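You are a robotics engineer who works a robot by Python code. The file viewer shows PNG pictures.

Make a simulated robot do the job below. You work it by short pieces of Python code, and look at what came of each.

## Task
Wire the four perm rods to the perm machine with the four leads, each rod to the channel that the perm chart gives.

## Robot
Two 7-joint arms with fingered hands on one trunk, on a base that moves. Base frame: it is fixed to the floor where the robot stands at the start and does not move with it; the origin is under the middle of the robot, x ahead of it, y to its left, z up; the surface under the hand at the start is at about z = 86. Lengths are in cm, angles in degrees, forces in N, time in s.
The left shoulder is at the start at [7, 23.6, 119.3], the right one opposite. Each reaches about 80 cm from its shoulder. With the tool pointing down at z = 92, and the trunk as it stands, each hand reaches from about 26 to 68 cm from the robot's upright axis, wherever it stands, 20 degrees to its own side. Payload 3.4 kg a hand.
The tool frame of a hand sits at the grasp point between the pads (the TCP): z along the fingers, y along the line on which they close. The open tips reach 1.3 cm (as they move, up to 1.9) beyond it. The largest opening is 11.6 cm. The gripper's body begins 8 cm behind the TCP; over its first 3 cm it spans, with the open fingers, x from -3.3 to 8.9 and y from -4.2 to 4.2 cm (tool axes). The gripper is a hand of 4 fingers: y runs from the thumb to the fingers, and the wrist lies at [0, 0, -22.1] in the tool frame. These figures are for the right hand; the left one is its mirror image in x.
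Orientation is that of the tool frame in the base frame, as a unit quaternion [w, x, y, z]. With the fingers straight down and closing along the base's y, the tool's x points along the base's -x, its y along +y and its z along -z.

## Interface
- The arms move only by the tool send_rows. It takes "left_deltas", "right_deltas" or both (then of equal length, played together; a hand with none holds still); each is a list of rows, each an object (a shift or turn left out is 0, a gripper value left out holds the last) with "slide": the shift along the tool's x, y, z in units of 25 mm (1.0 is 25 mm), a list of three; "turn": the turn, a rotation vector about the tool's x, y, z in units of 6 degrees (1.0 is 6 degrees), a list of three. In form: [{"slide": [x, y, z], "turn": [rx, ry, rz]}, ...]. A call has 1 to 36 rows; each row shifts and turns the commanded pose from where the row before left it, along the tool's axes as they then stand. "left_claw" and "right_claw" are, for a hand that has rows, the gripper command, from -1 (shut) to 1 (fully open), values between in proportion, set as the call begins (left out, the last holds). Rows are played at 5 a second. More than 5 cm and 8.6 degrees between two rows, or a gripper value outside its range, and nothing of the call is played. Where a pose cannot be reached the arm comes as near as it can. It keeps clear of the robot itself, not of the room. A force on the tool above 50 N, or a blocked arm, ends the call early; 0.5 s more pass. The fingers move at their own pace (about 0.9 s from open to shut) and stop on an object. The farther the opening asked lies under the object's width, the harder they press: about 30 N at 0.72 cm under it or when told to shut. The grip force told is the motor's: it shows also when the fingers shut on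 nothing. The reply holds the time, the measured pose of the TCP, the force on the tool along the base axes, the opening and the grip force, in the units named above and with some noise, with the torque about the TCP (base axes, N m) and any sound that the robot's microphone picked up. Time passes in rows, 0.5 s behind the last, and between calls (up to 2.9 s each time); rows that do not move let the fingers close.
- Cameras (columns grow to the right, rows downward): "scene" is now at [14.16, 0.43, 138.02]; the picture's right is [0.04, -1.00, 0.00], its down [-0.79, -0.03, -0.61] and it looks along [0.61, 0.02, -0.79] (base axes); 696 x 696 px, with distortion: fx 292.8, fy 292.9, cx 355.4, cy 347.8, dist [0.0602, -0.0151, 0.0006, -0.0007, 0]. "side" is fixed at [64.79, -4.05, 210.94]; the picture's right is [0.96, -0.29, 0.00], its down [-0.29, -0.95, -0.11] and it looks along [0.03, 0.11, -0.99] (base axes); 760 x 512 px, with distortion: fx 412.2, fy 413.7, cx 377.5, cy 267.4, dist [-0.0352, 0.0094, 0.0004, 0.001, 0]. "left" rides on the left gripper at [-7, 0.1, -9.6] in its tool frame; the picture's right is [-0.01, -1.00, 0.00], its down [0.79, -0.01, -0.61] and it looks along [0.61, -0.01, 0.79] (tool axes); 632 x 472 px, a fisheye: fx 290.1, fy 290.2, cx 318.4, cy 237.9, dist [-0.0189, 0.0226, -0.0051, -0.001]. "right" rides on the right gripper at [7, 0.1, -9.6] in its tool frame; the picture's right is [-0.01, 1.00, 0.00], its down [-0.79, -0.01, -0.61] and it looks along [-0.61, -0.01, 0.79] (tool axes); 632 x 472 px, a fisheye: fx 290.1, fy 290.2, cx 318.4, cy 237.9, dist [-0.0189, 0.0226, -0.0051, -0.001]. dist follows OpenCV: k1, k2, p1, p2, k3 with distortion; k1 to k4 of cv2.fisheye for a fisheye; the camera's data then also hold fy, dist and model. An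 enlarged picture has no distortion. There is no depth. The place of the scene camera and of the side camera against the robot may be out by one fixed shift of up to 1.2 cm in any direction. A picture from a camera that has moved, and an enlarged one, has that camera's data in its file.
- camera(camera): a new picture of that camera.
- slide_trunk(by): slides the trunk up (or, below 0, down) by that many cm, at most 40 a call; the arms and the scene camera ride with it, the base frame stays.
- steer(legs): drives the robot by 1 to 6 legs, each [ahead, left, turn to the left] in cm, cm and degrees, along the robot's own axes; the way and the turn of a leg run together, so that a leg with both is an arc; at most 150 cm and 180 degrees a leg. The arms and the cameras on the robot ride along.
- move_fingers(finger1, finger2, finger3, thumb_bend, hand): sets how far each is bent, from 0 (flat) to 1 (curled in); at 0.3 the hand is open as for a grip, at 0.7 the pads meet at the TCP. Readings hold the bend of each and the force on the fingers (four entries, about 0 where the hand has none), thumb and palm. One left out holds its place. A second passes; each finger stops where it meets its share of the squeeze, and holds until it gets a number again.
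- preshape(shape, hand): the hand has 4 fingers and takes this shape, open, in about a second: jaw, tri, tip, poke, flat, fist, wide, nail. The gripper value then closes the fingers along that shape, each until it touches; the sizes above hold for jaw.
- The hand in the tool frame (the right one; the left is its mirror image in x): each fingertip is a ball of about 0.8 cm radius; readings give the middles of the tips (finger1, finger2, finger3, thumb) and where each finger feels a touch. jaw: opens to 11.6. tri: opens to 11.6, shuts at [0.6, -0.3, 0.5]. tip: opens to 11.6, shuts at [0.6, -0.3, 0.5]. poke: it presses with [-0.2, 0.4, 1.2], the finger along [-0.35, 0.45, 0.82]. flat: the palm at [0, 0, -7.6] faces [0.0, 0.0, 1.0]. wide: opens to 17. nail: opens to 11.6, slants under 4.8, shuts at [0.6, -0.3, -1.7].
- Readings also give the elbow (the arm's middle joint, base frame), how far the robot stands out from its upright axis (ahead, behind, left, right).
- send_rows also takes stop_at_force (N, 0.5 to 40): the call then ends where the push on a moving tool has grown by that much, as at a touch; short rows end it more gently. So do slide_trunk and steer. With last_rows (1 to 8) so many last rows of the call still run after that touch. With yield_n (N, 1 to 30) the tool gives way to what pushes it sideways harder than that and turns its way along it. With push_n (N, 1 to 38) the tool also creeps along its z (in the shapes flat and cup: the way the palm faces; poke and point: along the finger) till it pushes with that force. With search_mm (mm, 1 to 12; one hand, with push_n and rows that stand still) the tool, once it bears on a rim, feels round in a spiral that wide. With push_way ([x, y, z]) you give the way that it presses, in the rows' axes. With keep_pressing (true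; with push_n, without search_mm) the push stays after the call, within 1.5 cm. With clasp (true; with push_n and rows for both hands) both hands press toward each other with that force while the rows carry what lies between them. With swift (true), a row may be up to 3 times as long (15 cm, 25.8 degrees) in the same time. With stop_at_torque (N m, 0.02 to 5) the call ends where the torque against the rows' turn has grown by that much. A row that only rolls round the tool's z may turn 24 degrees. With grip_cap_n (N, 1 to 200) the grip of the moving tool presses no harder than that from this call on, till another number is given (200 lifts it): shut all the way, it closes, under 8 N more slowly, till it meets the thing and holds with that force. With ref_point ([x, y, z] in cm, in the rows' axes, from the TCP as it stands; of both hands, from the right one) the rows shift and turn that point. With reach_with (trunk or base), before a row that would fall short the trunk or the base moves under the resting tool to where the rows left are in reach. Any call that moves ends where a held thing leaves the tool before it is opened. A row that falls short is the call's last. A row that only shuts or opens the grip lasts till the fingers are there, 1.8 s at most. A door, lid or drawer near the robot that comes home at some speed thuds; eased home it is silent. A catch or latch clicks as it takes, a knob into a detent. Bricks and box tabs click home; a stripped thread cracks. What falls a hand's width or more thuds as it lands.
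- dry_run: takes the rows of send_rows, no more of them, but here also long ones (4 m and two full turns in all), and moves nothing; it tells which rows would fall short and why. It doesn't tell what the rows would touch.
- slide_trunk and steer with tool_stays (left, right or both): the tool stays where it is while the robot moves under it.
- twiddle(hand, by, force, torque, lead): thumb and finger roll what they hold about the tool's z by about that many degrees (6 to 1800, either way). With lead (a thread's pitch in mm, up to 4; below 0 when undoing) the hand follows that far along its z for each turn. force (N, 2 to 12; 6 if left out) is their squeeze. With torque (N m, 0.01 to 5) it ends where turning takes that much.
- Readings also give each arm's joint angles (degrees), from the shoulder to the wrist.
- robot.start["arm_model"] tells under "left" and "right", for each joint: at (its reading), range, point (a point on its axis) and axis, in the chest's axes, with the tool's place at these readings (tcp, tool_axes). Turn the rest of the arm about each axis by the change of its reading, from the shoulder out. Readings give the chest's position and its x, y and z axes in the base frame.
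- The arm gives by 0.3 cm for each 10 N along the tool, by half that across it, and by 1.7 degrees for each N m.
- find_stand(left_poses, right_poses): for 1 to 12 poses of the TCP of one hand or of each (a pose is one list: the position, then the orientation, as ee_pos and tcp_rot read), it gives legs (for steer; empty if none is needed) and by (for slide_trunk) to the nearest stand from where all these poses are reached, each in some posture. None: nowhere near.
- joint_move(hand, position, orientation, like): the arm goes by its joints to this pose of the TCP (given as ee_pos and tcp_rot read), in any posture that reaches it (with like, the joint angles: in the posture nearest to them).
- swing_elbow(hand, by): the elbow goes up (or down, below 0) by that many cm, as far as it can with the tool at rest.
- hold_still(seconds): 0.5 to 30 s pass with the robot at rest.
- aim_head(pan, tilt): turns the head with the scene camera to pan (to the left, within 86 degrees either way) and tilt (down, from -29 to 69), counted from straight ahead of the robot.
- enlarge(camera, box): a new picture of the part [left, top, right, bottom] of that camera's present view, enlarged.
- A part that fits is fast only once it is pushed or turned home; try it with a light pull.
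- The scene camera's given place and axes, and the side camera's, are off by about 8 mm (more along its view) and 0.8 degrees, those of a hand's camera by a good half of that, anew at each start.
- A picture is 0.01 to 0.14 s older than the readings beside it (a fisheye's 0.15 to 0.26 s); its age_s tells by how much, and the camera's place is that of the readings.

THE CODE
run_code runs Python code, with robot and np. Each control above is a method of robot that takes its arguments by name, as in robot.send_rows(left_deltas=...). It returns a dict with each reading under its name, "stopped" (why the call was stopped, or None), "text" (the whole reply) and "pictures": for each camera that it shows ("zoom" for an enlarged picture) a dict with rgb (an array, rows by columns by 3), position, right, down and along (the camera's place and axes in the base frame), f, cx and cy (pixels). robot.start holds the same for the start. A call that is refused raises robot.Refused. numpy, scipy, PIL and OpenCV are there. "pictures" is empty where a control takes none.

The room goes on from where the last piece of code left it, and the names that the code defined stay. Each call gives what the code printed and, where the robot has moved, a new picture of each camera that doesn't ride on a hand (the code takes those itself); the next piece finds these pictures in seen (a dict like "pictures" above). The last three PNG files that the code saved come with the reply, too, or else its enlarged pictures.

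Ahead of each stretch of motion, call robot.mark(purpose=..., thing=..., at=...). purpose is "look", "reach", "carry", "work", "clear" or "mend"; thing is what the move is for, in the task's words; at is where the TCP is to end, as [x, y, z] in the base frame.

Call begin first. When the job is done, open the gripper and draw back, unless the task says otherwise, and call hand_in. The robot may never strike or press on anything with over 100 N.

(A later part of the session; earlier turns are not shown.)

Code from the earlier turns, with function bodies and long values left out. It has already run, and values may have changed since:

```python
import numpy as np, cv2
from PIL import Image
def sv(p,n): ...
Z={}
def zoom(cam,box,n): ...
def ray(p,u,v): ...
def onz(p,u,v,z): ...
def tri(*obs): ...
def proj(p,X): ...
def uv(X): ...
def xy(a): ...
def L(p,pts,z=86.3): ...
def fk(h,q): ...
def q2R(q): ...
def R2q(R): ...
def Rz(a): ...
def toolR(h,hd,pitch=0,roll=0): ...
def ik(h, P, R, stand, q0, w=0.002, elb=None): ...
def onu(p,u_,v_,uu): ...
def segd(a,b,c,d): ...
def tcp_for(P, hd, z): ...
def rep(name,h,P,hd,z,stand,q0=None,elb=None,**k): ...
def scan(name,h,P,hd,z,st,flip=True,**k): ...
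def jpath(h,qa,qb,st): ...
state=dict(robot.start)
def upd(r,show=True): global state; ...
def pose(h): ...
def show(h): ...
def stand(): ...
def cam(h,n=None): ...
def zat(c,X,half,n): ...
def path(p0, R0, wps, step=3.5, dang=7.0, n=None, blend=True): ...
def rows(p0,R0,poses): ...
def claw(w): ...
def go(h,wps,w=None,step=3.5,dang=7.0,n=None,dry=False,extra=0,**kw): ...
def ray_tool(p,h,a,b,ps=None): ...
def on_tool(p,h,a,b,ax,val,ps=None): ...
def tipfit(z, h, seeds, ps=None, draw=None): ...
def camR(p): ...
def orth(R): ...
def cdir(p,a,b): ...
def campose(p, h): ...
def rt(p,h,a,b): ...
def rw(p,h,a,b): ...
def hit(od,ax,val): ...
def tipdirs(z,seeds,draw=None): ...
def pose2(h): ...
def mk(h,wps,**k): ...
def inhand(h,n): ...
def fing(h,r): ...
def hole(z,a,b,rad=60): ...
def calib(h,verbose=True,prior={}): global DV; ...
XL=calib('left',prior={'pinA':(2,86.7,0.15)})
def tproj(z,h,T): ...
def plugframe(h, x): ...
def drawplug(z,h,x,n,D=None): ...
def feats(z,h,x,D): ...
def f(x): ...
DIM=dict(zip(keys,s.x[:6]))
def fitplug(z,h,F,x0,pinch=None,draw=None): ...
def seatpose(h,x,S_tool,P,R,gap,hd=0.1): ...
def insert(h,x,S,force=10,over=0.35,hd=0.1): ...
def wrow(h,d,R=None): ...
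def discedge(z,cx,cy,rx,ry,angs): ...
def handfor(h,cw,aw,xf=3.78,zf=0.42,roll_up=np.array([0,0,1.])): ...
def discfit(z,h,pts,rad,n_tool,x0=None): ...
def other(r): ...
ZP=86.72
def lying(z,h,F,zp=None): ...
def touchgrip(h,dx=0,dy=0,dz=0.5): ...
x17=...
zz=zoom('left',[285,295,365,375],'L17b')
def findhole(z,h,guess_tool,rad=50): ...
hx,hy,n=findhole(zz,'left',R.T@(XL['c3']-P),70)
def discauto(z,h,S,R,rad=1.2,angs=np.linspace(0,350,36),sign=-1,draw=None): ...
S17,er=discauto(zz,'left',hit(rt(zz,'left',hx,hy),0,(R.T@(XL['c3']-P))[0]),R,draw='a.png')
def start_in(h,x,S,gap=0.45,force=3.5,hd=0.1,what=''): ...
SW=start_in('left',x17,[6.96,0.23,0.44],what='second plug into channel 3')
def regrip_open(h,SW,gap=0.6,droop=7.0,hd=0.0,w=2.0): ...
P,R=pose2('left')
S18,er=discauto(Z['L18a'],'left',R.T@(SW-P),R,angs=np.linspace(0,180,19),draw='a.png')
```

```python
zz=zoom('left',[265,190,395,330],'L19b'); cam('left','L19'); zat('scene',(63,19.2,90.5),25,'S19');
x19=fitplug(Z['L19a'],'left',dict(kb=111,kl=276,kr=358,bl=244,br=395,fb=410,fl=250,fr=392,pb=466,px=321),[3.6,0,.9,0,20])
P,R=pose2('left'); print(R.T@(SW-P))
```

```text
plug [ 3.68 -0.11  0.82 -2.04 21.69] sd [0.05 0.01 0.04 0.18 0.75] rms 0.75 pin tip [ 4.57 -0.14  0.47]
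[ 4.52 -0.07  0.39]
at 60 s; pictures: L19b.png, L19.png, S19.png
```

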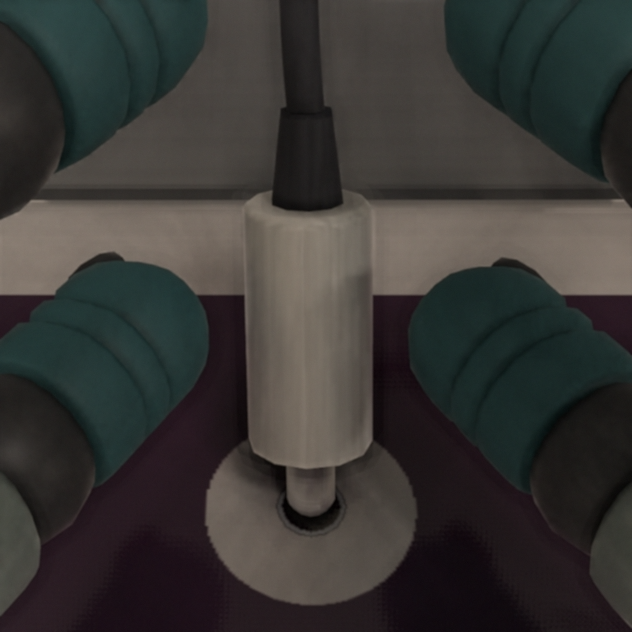

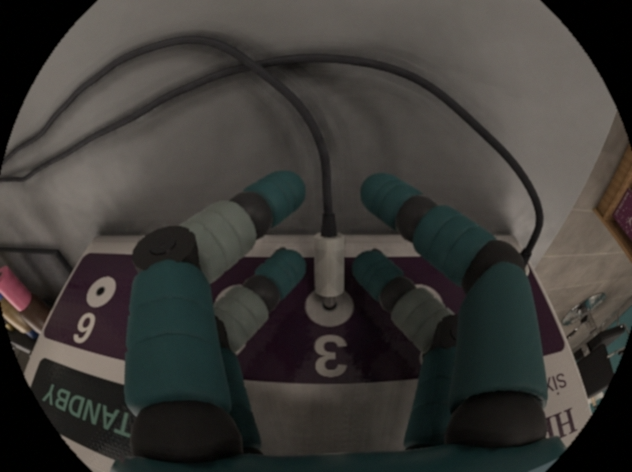

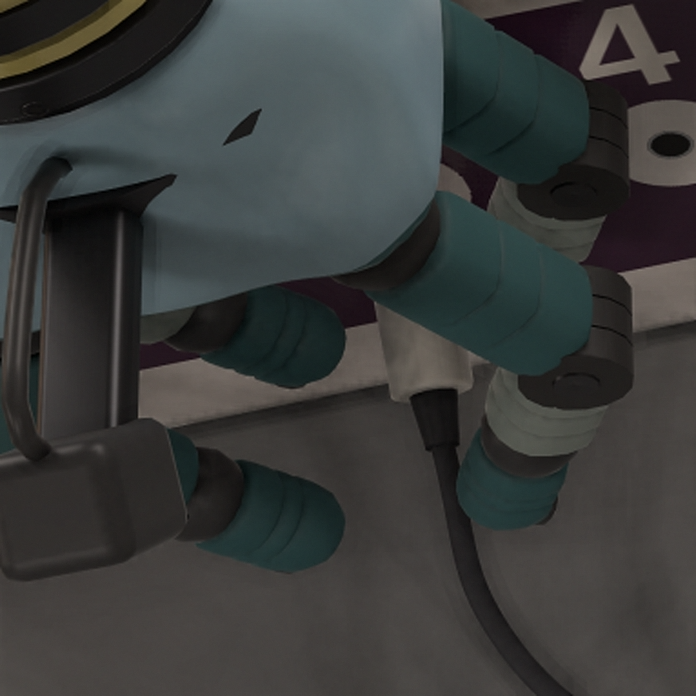

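```python
c,a,l,up=plugframe('left',x19); Pn,Rn=handfor('left',P+R@c,R@a,xf=3.8,zf=0.38)
robot.mark(purpose='mend',thing='regrip the second plug on its axis',at=xy(Pn).tolist())
r=upd(robot.send_rows(left_deltas=rows(P,R,path(P,R,[(Pn,Rn)],n=5)),left_claw=claw(2.5))); show('left'); other(r)
inhand('left','L20a');
```

```text
t 61.1 stopped: None
left tcp [61.52 18.97 89.72] hd 0.9 pitch 28.4 z [ 0.48  0.   -0.88] F [0.08 0.6  0.1 ] w 2.47 grip 0.0 q [ 46.  62. -74.  95.  40. -54. -24.] elbow [ 31.  39. 121.]
[]
at 61 s; pictures: scene, side, L20a.png
```

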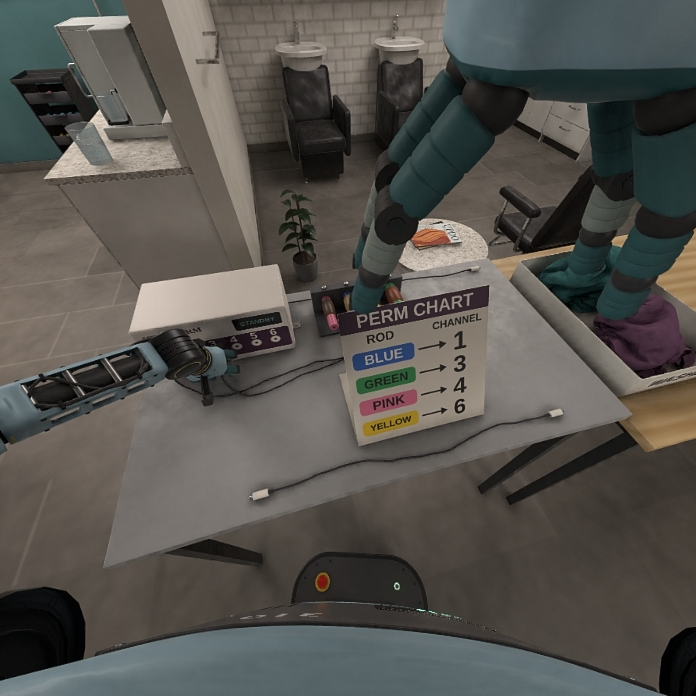

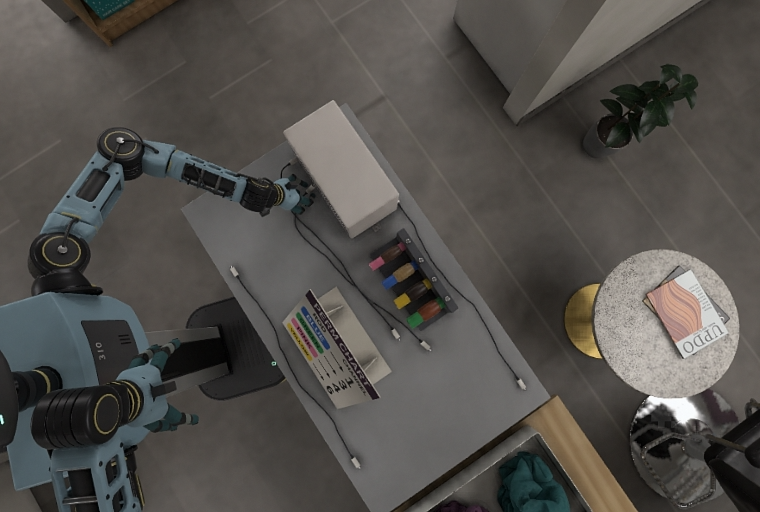

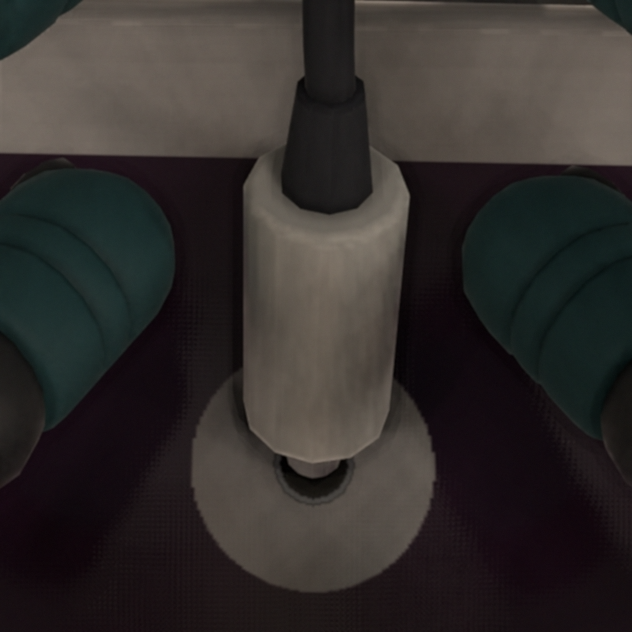

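```python
x20=fitplug(Z['L20a'],'left',dict(eb=107,el=296,er=366,kb=213,kl=281,kr=373,bl=243,br=410,fb=461,fl=244,fr=391,pb=478,px=314),[3.8,0,.4,0,0])
r=upd(robot.send_rows(left_deltas=[{'slide':[(x20[0]-3.8)/2.5,0,(x20[2]-0.38)/2.5]}]))
r=upd(robot.send_rows(left_deltas=[{}],left_claw=-1)); show('left'); fing('left',r)
inhand('left','L21a');
```

```text
plug [ 3.65 -0.06  0.43 -0.27  0.14] sd [0.05 0.01 0.04 0.13 0.4 ] rms 0.65 pin tip [ 4.61 -0.07  0.43]
t 61.7 stopped: None
t 63.4 stopped: None
left tcp [61.4  18.98 89.55] hd 1.0 pitch 28.4 z [ 0.48  0.   -0.88] F [-1.26 -0.03 -0.6 ] w 0.0 grip 30.1 q [ 46.  62. -74.  95.  39. -54. -24.] elbow [ 31.  39. 121.]
[[-1.92, 0.69, 0.5], [1.86, 1.08, 0.43], [1.91, -1.29, 0.42], [-1.84, -0.42, 0.54]] [0.0, 24.2, 24.1, 0.0, 0.0, 0.0] ['left_touch: [-, [1.95, 0.72, 0.41], [1.95, -0.69, 0.55], -]']
at 63 s; pictures: scene, side, L21a.png
```

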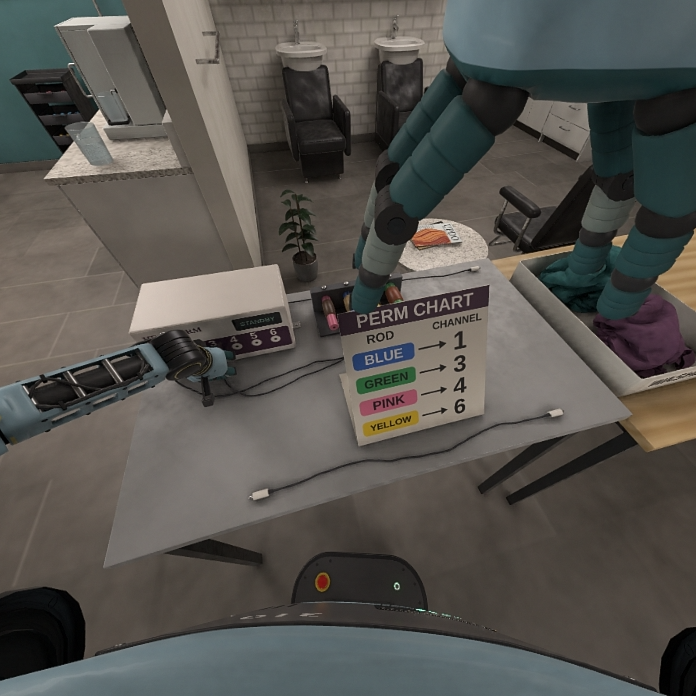

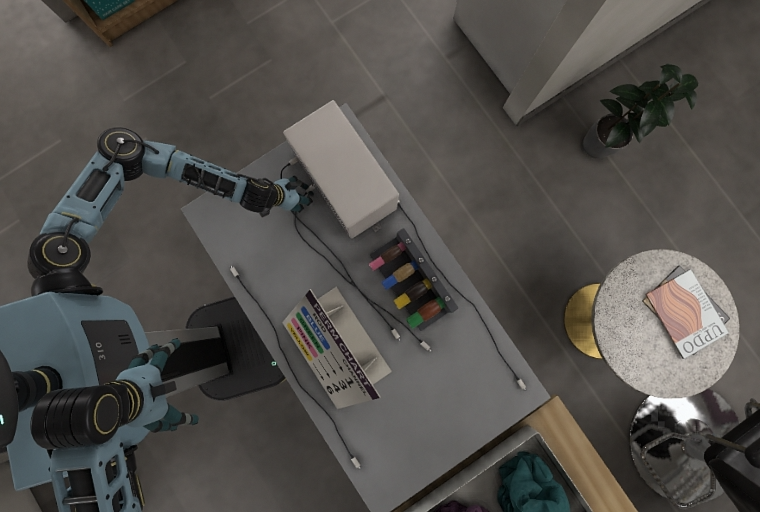

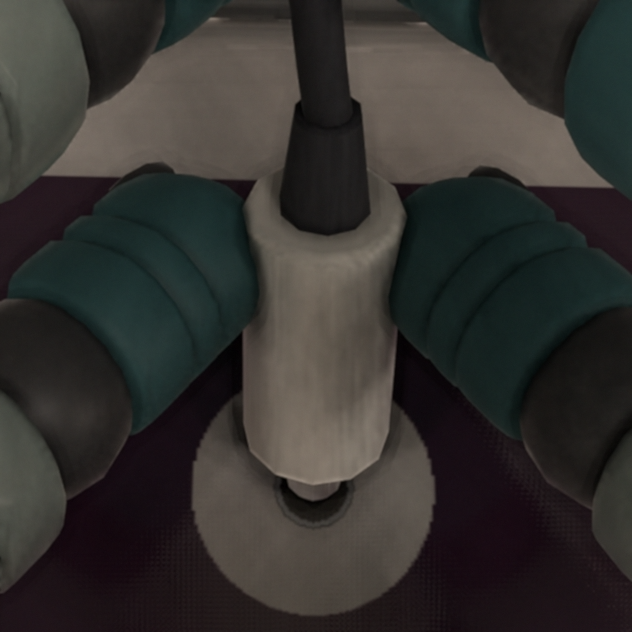

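```python
x21=fitplug(Z['L21a'],'left',dict(eb=129,el=293,er=363,kb=235,kl=280,kr=370,bl=244,br=406,fb=484,fl=244,fr=391,pb=502,px=314),[3.8,0,.4,0,0])
P,R=pose2('left'); S21,er=discauto(Z['L21a'],'left',R.T@(SW-P),R,angs=np.linspace(-30,210,25)); print(S21,er,P+R@S21)
def push_home(h,x,S,gap0,nlev,what,hd=0.1,force=20,over=0.45):
    P,R=pose2(h); c,a,l,up=plugframe(h,x); tip=c+a*DIM['pin']
    A=seatpose(h,x,S,P,R,gap0,hd); B=seatpose(h,x,S,P,R,-over,hd)
    robot.mark(purpose='work',thing=what,at=xy(seatpose(h,x,S,P,R,0,hd)[0]).tolist())
    ps=[(p-Rr@tip,Rr) for p,Rr in path(P+R@tip,R,[(A[0]+A[1]@tip,A[1])],n=nlev)]
    k=int(np.ceil((gap0+over)/0.22)); ps+=[(A[0]+(B[0]-A[0])*i/k,B[1]) for i in range(1,k+1)]
    r=upd(robot.send_rows(**{h+'_deltas':rows(P,R,ps)},stop_at_force=force)); show(h); fing(h,r); other(r); print('seat',seatpose(h,x,S,P,R,0,hd)[0]); return r
r=push_home('left',x21,S21,0.95,6,'push the second plug home in channel 3')
inhand('left','L22a');
```

```text
plug [ 3.94 -0.07  0.39 -0.52  2.02] sd [0.06 0.01 0.04 0.13 0.41] rms 0.82 pin tip [ 4.9  -0.08  0.36]
[ 4.75 -0.05  0.32] 0.01 [65.75 19.12 91.51]
t 66.7 stopped: None
left tcp [62.08 19.09 92.06] hd -0.1 pitch -2.0 z [-0.04  0.01 -1.  ] F [-8.84  0.51  0.8 ] w 0.0 grip 30.0 q [ 59.  47. -70.  64.  74. -80. -58.] elbow [ 36.  32. 122.]
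[[-1.89, 0.57, 0.38], [1.86, 1.08, 0.43], [1.91, -1.29, 0.42], [-1.84, -0.42, 0.54]] [0.0, 27.1, 28.3, 0.1, 0.0, 0.0] ['left_touch: [-, [1.87, 0.74, 0.47], [1.93, -0.72, 0.51], -]']
['heard: snap']
seat [61.83 19.08 92.04]
at 67 s; pictures: scene, side, L22a.png
```

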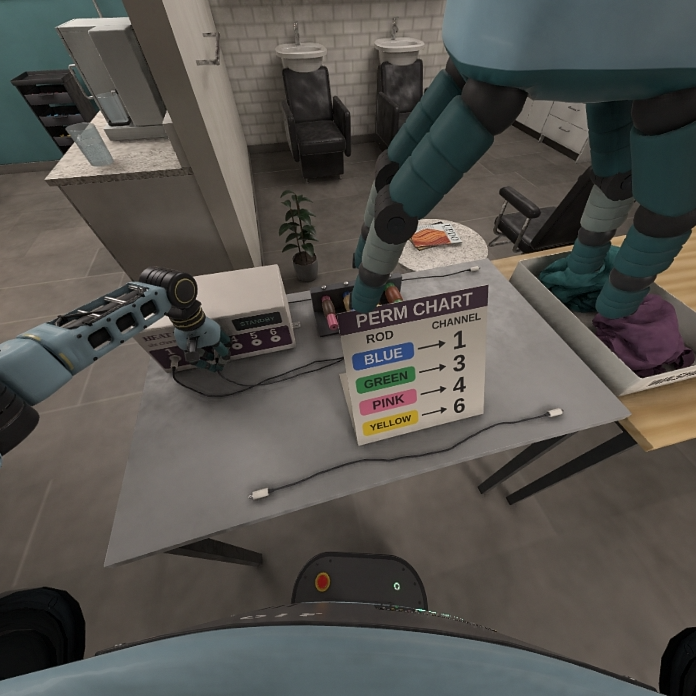

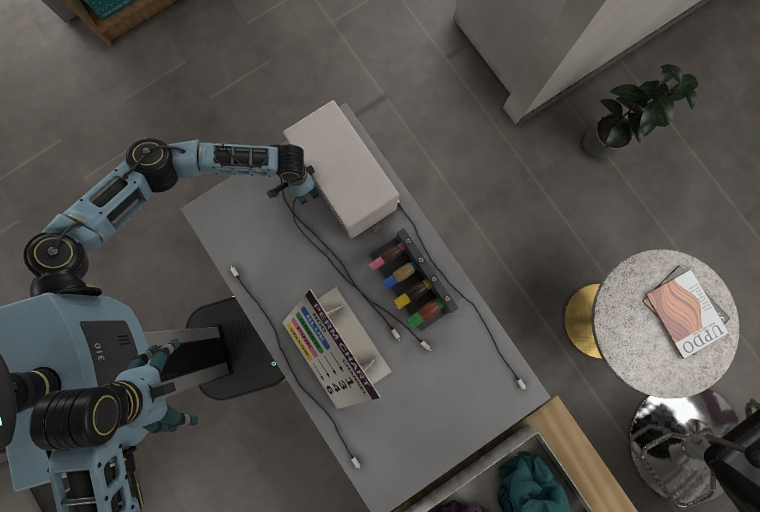

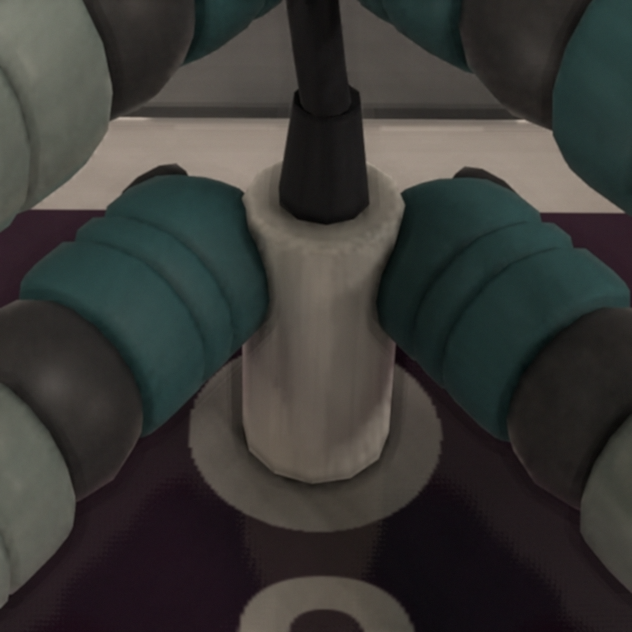

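```python
def pulltest(h,what):
    F=-uv(state[h+'_wrist_force'])[0]; d=(F+3.5)/23.
    robot.mark(purpose='work',thing=what,at=state[h+'_ee_pos'])
    r=upd(robot.send_rows(**{h+'_deltas':[wrow(h,[-d*0.7,0,0]),wrow(h,[-d*0.3,0,0]),{}]})); show(h); other(r)
pulltest('left','light pull on the second plug')
zat('side',(31,11,86.7),20,'Da'); zat('side',(31.6,-55,86.7),20,'Db'); zat('side',(63,-30,86.7),45,'Dc');
```

```text
t 67.8 stopped: None
left tcp [62.03 19.1  92.05] hd -0.1 pitch -1.7 z [-0.03  0.   -1.  ] F [0.98 0.12 0.6 ] w 0.0 grip 30.5 q [ 59.  48. -70.  66.  74. -79. -57.] elbow [ 36.  33. 122.]
[]
at 68 s; pictures: scene, side, Da.png, Db.png, Dc.png
```

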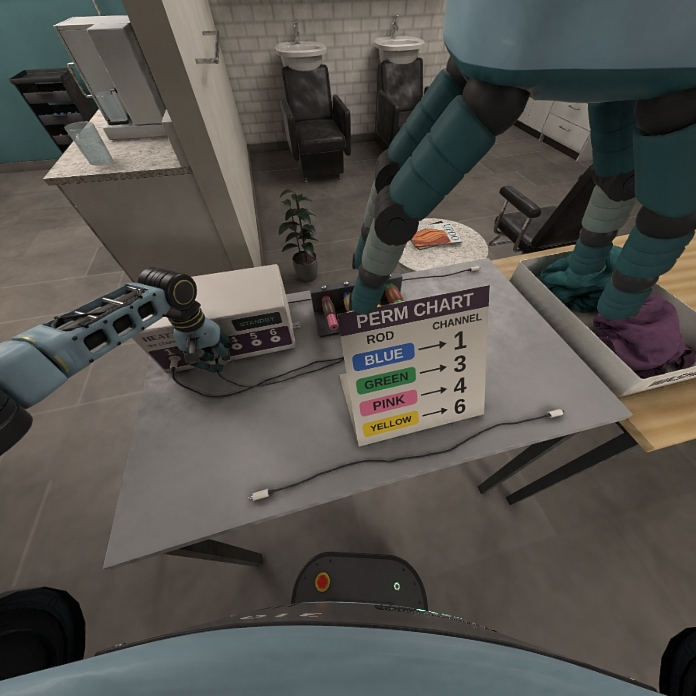

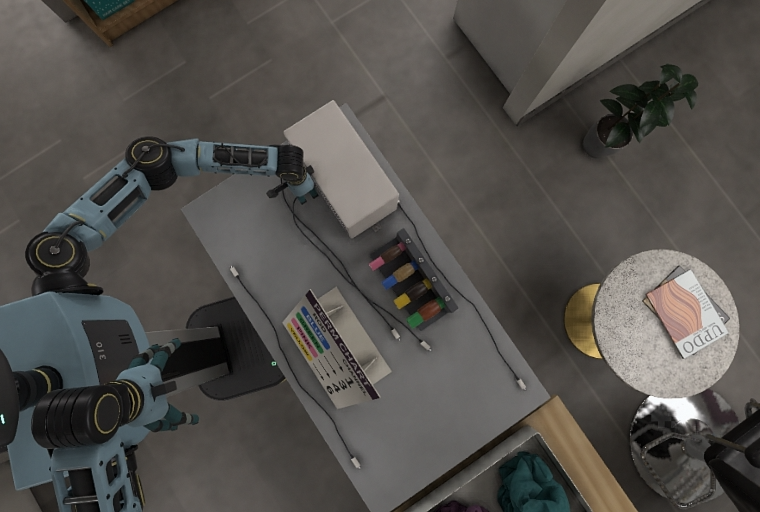

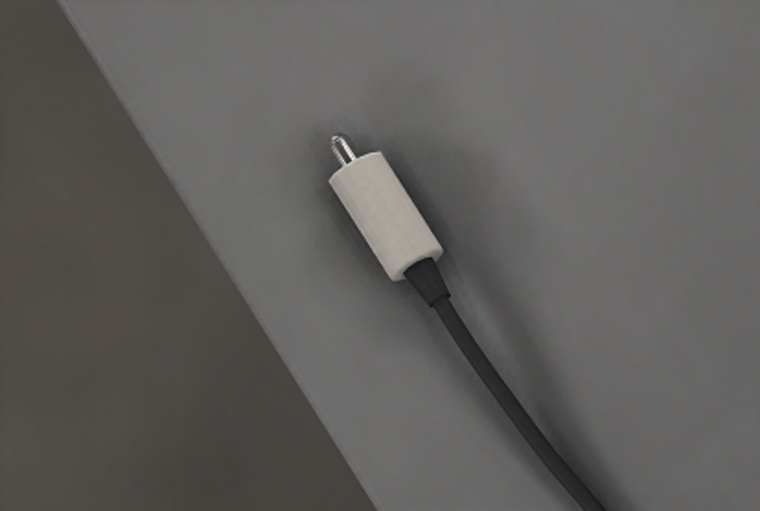

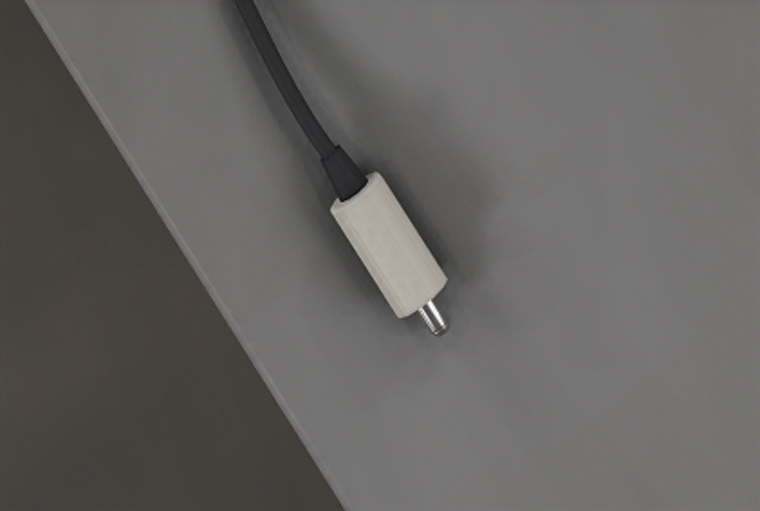

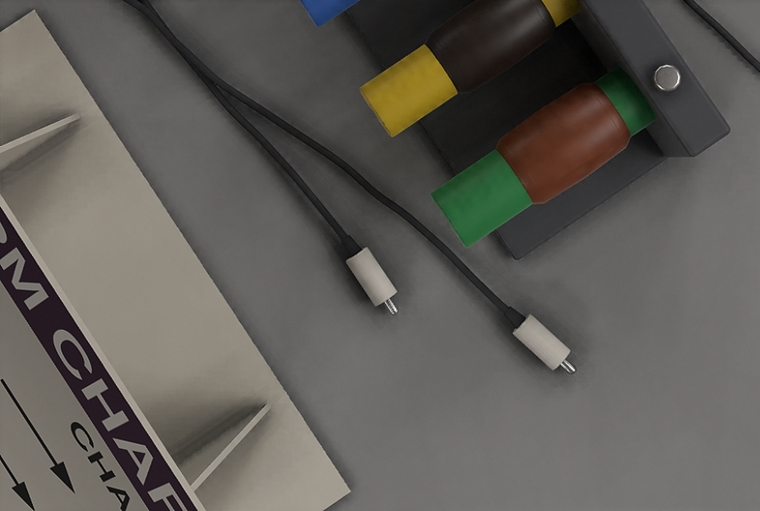

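```python
print('C-l',[uv(onz(Z['Da'],a,b,ZP)) for a,b in [(336,134),(355,166),(416,265)]])
print('C-r',[uv(onz(Z['Db'],a,b,ZP)) for a,b in [(443,335),(424,299),(356,190)]])
print('A-r',[uv(onz(Z['Dc'],a,b,ZP)) for a,b in [(395,314),(386,299),(356,255)]],'B-r',[uv(onz(Z['Dc'],a,b,ZP)) for a,b in [(575,372),(561,361),(521,323)]])
print('C-l by hand cam',hit(rw(Z['L12'],'left',553,283),2,ZP),hit(rw(Z['L1'],'left',510,39),2,ZP), hit(rw(Z['l'],'left',230,352),2,ZP))
t=np.array([30.8,8.3,95.0]); P,R=pose2('left')
wps=[(P+[-1.0,0,2.5],R),([55,17.5,97],toolR('left',12)),([36,10.5,98],toolR('left',78)),(t,toolR('left',90))]
rws=[{}]+rows(P,R,path(P,R,wps,step=3.0,dang=7.5))
print(robot.dry_run(left_deltas=rws)['text'])
robot.mark(purpose='reach',thing='third lead, machine end',at=xy(t).tolist())
r=upd(robot.send_rows(left_deltas=rws,left_claw=claw(2.8))); show('left'); other(r)
cam('left','L23'); zat('left',(31,11,ZP),60,'L23a'); zat('scene',(62,24,91),35,'S23');
```

```text
C-l [array([31.55, 14.17, 86.72]), array([31.53, 13.26, 86.72]), array([31.5 , 10.44, 86.72])]
C-r [array([ 31.77, -57.14,  86.72]), array([ 31.84, -56.24,  86.72]), array([ 31.85, -53.37,  86.72])]
A-r [array([ 61.93, -32.98,  86.72]), array([ 61.97, -32.08,  86.72]), array([ 61.93, -29.32,  86.72])] B-r [array([ 68.07, -40.66,  86.72]), array([ 67.78, -39.79,  86.72]), array([ 67.15, -37.02,  86.72])]
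C-l by hand cam [31.34 13.57 86.72] [30.71 13.84 86.72] [30.98 13.93 86.72]
every row is in reach
left fingertips at the last pose, as now bent (base frame): [[28.0, 15.2, 94.6], [27.4, 19.0, 94.6], [25.2, 18.3, 94.6], [27.0, 15.0, 94.5]]
t 73.2 stopped: None
left tcp [30.66  8.25 94.91] hd 90.0 pitch -0.0 z [ 0. -0. -1.] F [-0.3   0.72  0.7 ] w 2.87 grip 0.0 q [ 40.  60. -76. 140.  51. -89.  94.] elbow [ 31.  39. 120.]
[]
at 73 s; pictures: scene, side, L23.png, L23a.png, S23.png
```

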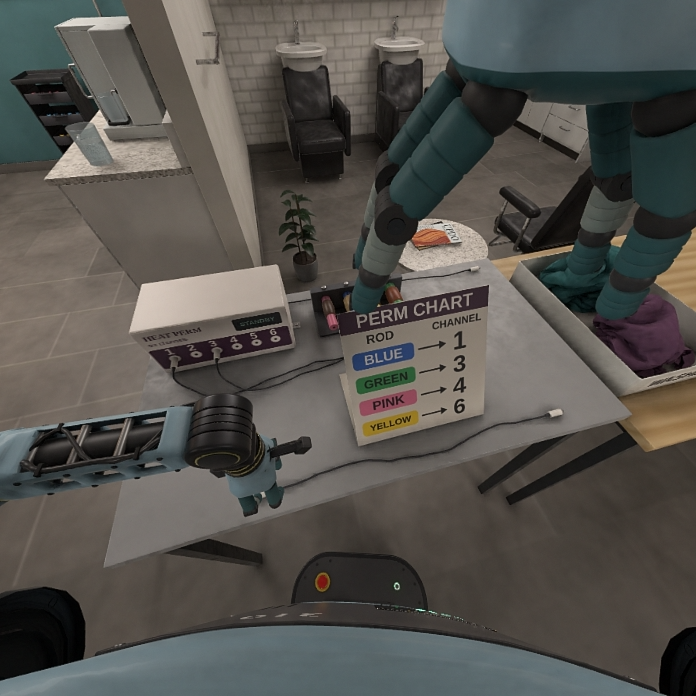

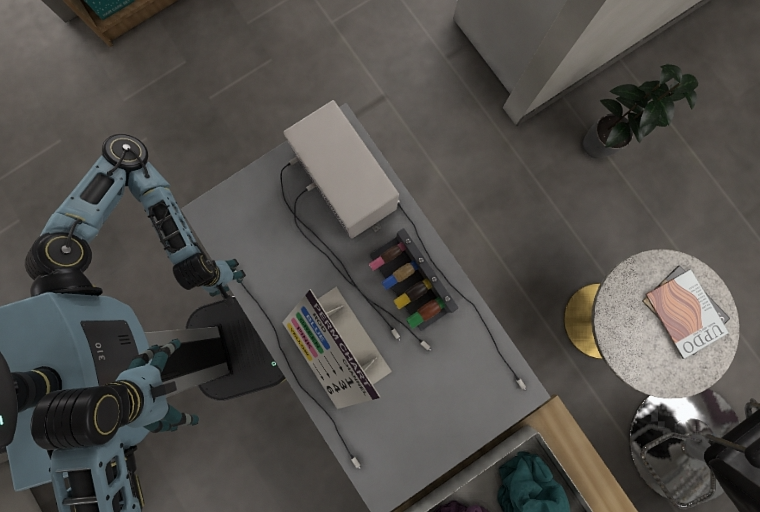

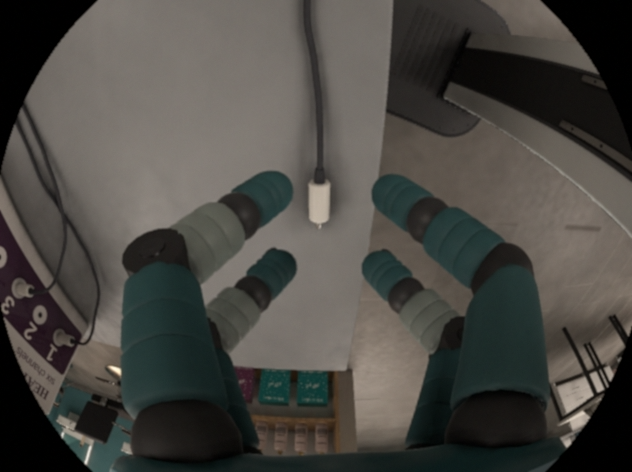

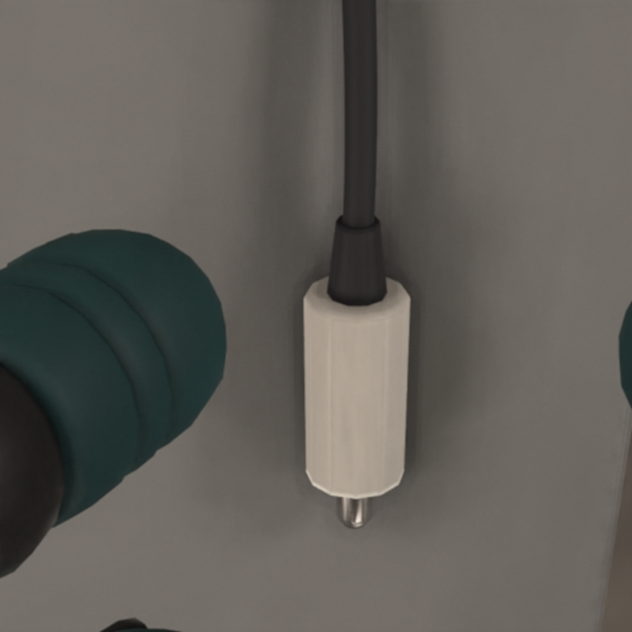

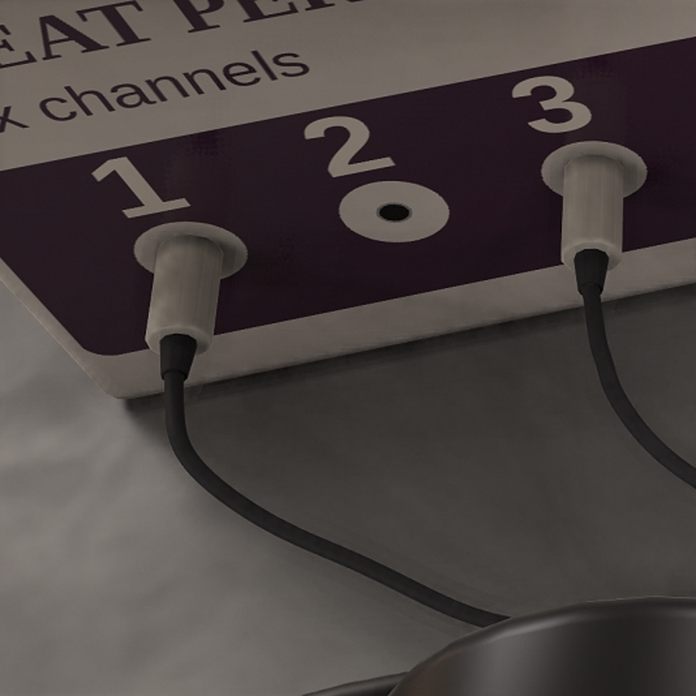

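```python
cC,aC=lying(Z['L23a'],'left',dict(eb=228,el=336,er=381,kb=305,kl=327,kr=387,bl=304,br=410,fb=498,fl=306,fr=404,pb=529,px=354))
r=upd(robot.preshape(shape='flat',hand='left')); show('left'); print(state['left_fingertips'],state['left_bend']); other(r)
cam('left','L24'); zat('scene',(30.7,8.3,99),60,'S24');
```

```text
front [31.08 12.76 90.11] res [ 2.1  0.2 -0.8  0.2  0.9 -0.4  0.   0.3 -0.8 -0.  -0.4 -2.2  0.2]
t 74.1 stopped: None
left tcp [30.66  8.26 94.91] hd 90.0 pitch -0.0 z [ 0. -0. -1.] F [ 0.64 -0.3  -0.6 ] w 0.0 grip 0.0 q [ 40.  60. -76. 140.  51. -89.  94.] elbow [ 31.  39. 120.]
[[-1.92, 3.08, 1.45], [1.9, 1.18, 1.26], [1.88, -1.11, 1.33], [-1.73, 1.94, 0.15]] [0.5, 0.64, 0.63, 0.0]
[]
at 74 s; pictures: scene, side, L24.png, S24.png
```

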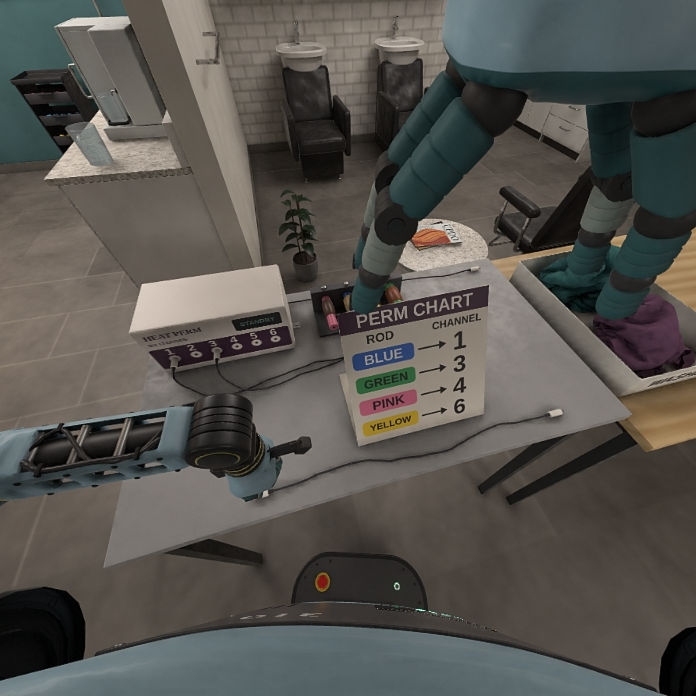

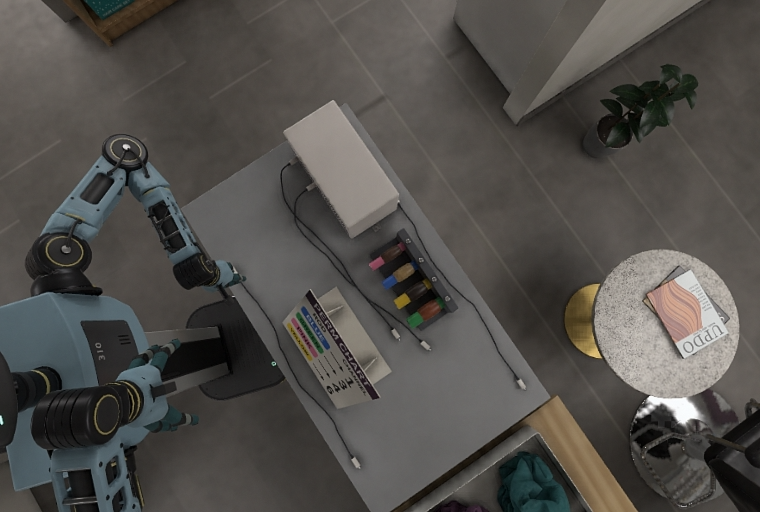

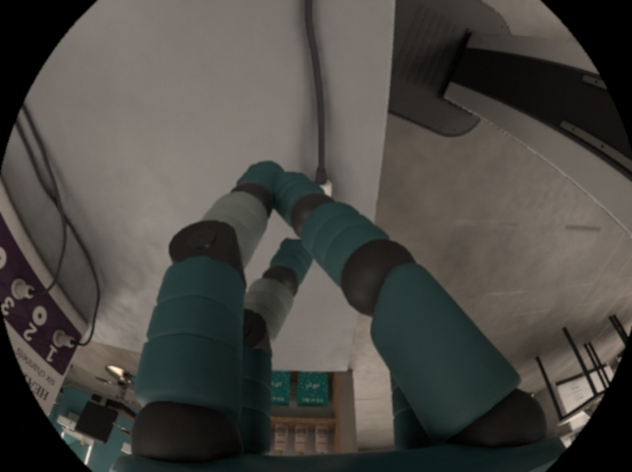

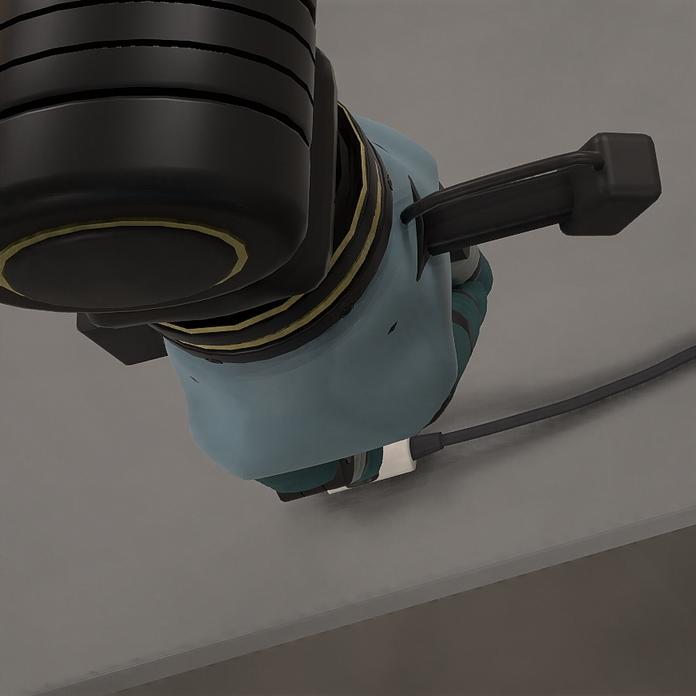

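```python
r=upd(robot.move_fingers(finger1=0.25,finger2=0.06,finger3=0.06,thumb_bend=0.25,hand='left')); print(state['left_fingertips'],state['left_bend'],state['left_width'],state['left_shape']); other(r)
cam('left','L25'); inhand('left','L25a'); zat('scene',(30.7,8.3,97),50,'S25');
```

```text
t 75.6 stopped: None
[[-1.91, 6.41, 0.62], [1.86, 6.03, 0.79], [1.93, -5.51, 1.12], [-1.72, -5.11, 0.99]] [0.31, 0.34, 0.36, 0.23] 10.03 fingers
[]
at 76 s; pictures: scene, side, L25.png, L25a.png, S25.png
```

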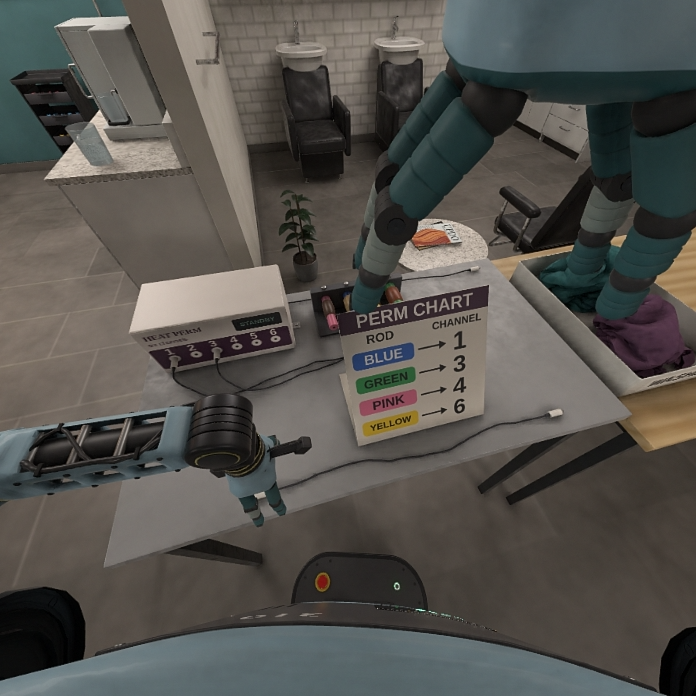

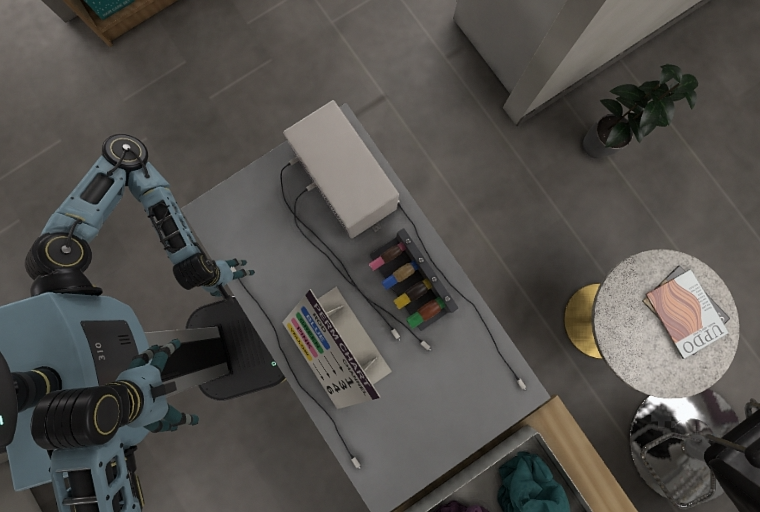

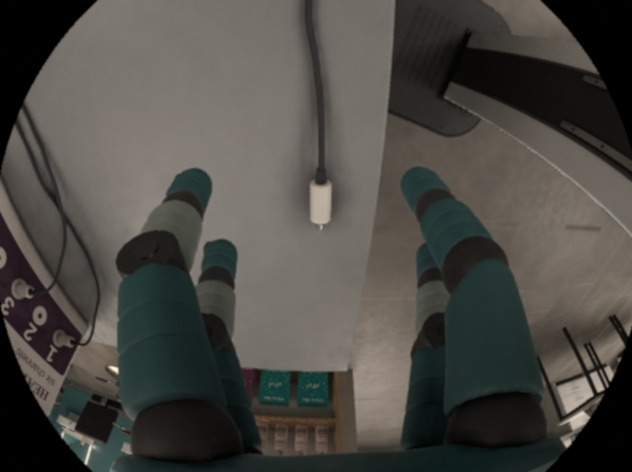

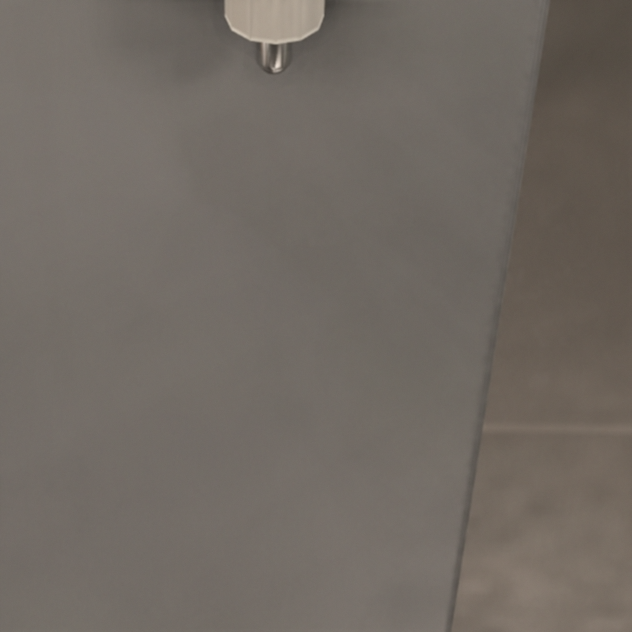

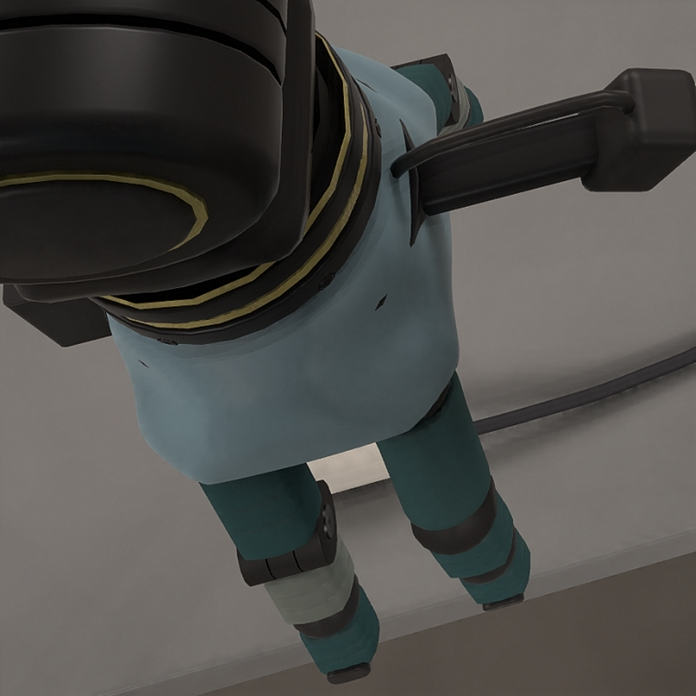

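```python
cam('left','L26')
print(robot.dry_run(left_deltas=[{}])['text'])
print(robot.dry_run(left_deltas=[{}]).keys())
```

```text
every row is in reach
left fingertips at the last pose, as now bent (base frame): [[33.6, 16.9, 94.4], [32.1, 20.4, 94.2], [21.0, 17.0, 93.9], [22.4, 13.6, 94.0]]
dict_keys(['stopped', 'text', 'every row is in reach', 'left fingertips at the last pose, as now bent (base frame)', 'pictures'])
at 76 s; pictures: scene, side, L26.png
```

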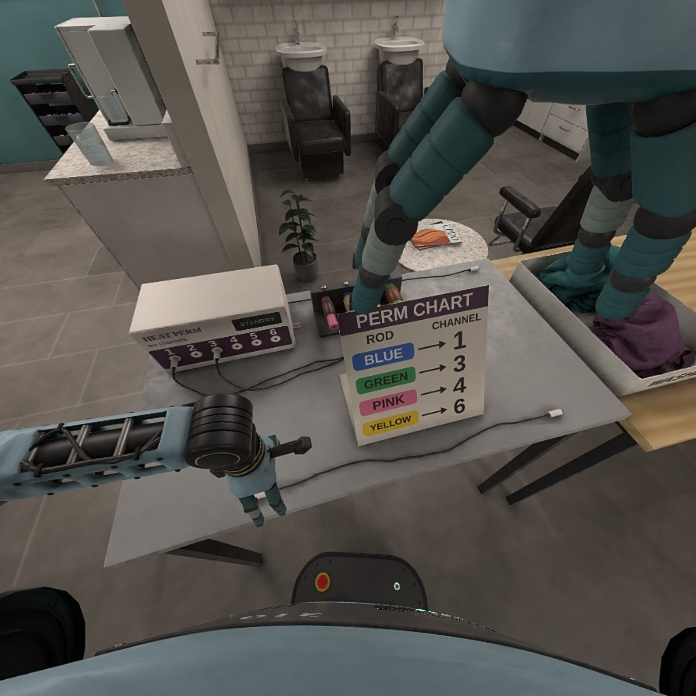

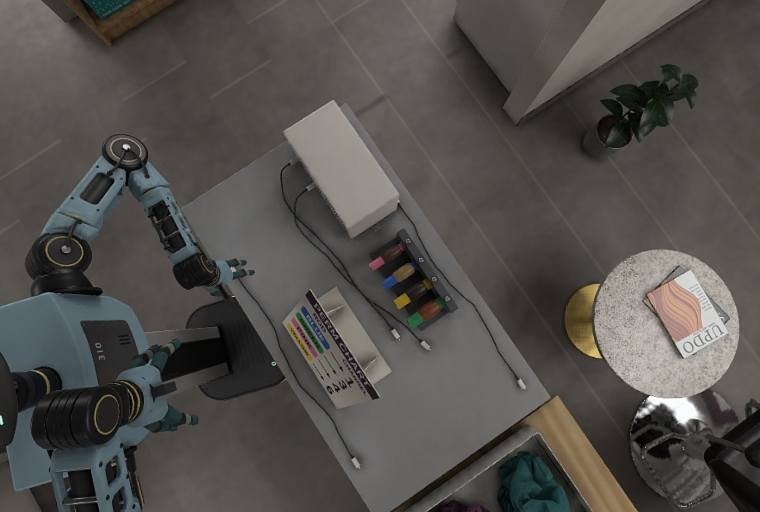

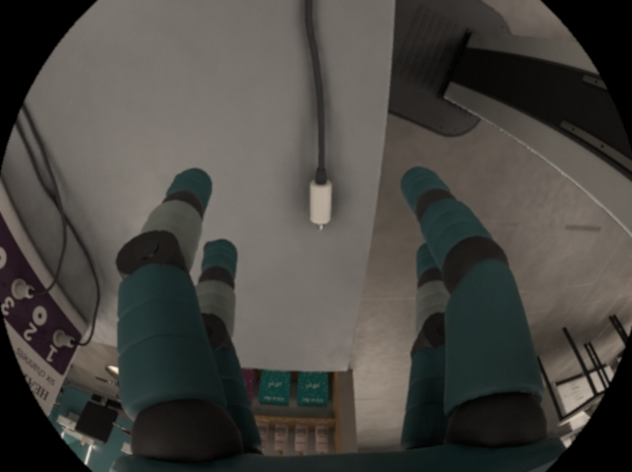

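```python
r=upd(robot.preshape(shape='nail',hand='left')); print(state['left_fingertips'],state['left_bend'],state['left_width'],state['left_shape']); other(r)
r=go('left',[([31.05,9.0,93.0],toolR('left',90))],w=2.4,n=3,extra=2); print(state['left_fingertips'],state['left_bend'])
cam('left','L27'); zat('scene',(31,9,96),50,'S27'); zat('side',(31,9,98),35,'D27');
```

```text
t 76.5 stopped: None
[[-1.9, 6.58, 0.37], [1.9, 6.55, 0.49], [1.85, -6.57, 0.49], [-1.76, -6.6, 0.42]] [0.3, 0.3, 0.3, 0.31] 11.45 nail
[]
t 78.0 stopped: None
left tcp [31.24  8.92 92.99] hd 90.0 pitch -0.0 z [ 0. -0. -1.] F [-0.27 -0.54 -0.1 ] w 2.69 grip 7.7 q [ 38.  61. -78. 138.  49. -86.  93.] elbow [ 30.  39. 120.]
["left joints allow a turn about the tool's z of: [290.0, -150.0]"]
[[-1.9, 2.24, -1.7], [1.89, 2.29, -1.76], [1.83, -2.37, -1.67], [-1.76, -2.11, -1.73]] [0.65, 0.63, 0.63, 0.48]
at 78 s; pictures: scene, side, L27.png, S27.png, D27.png
```

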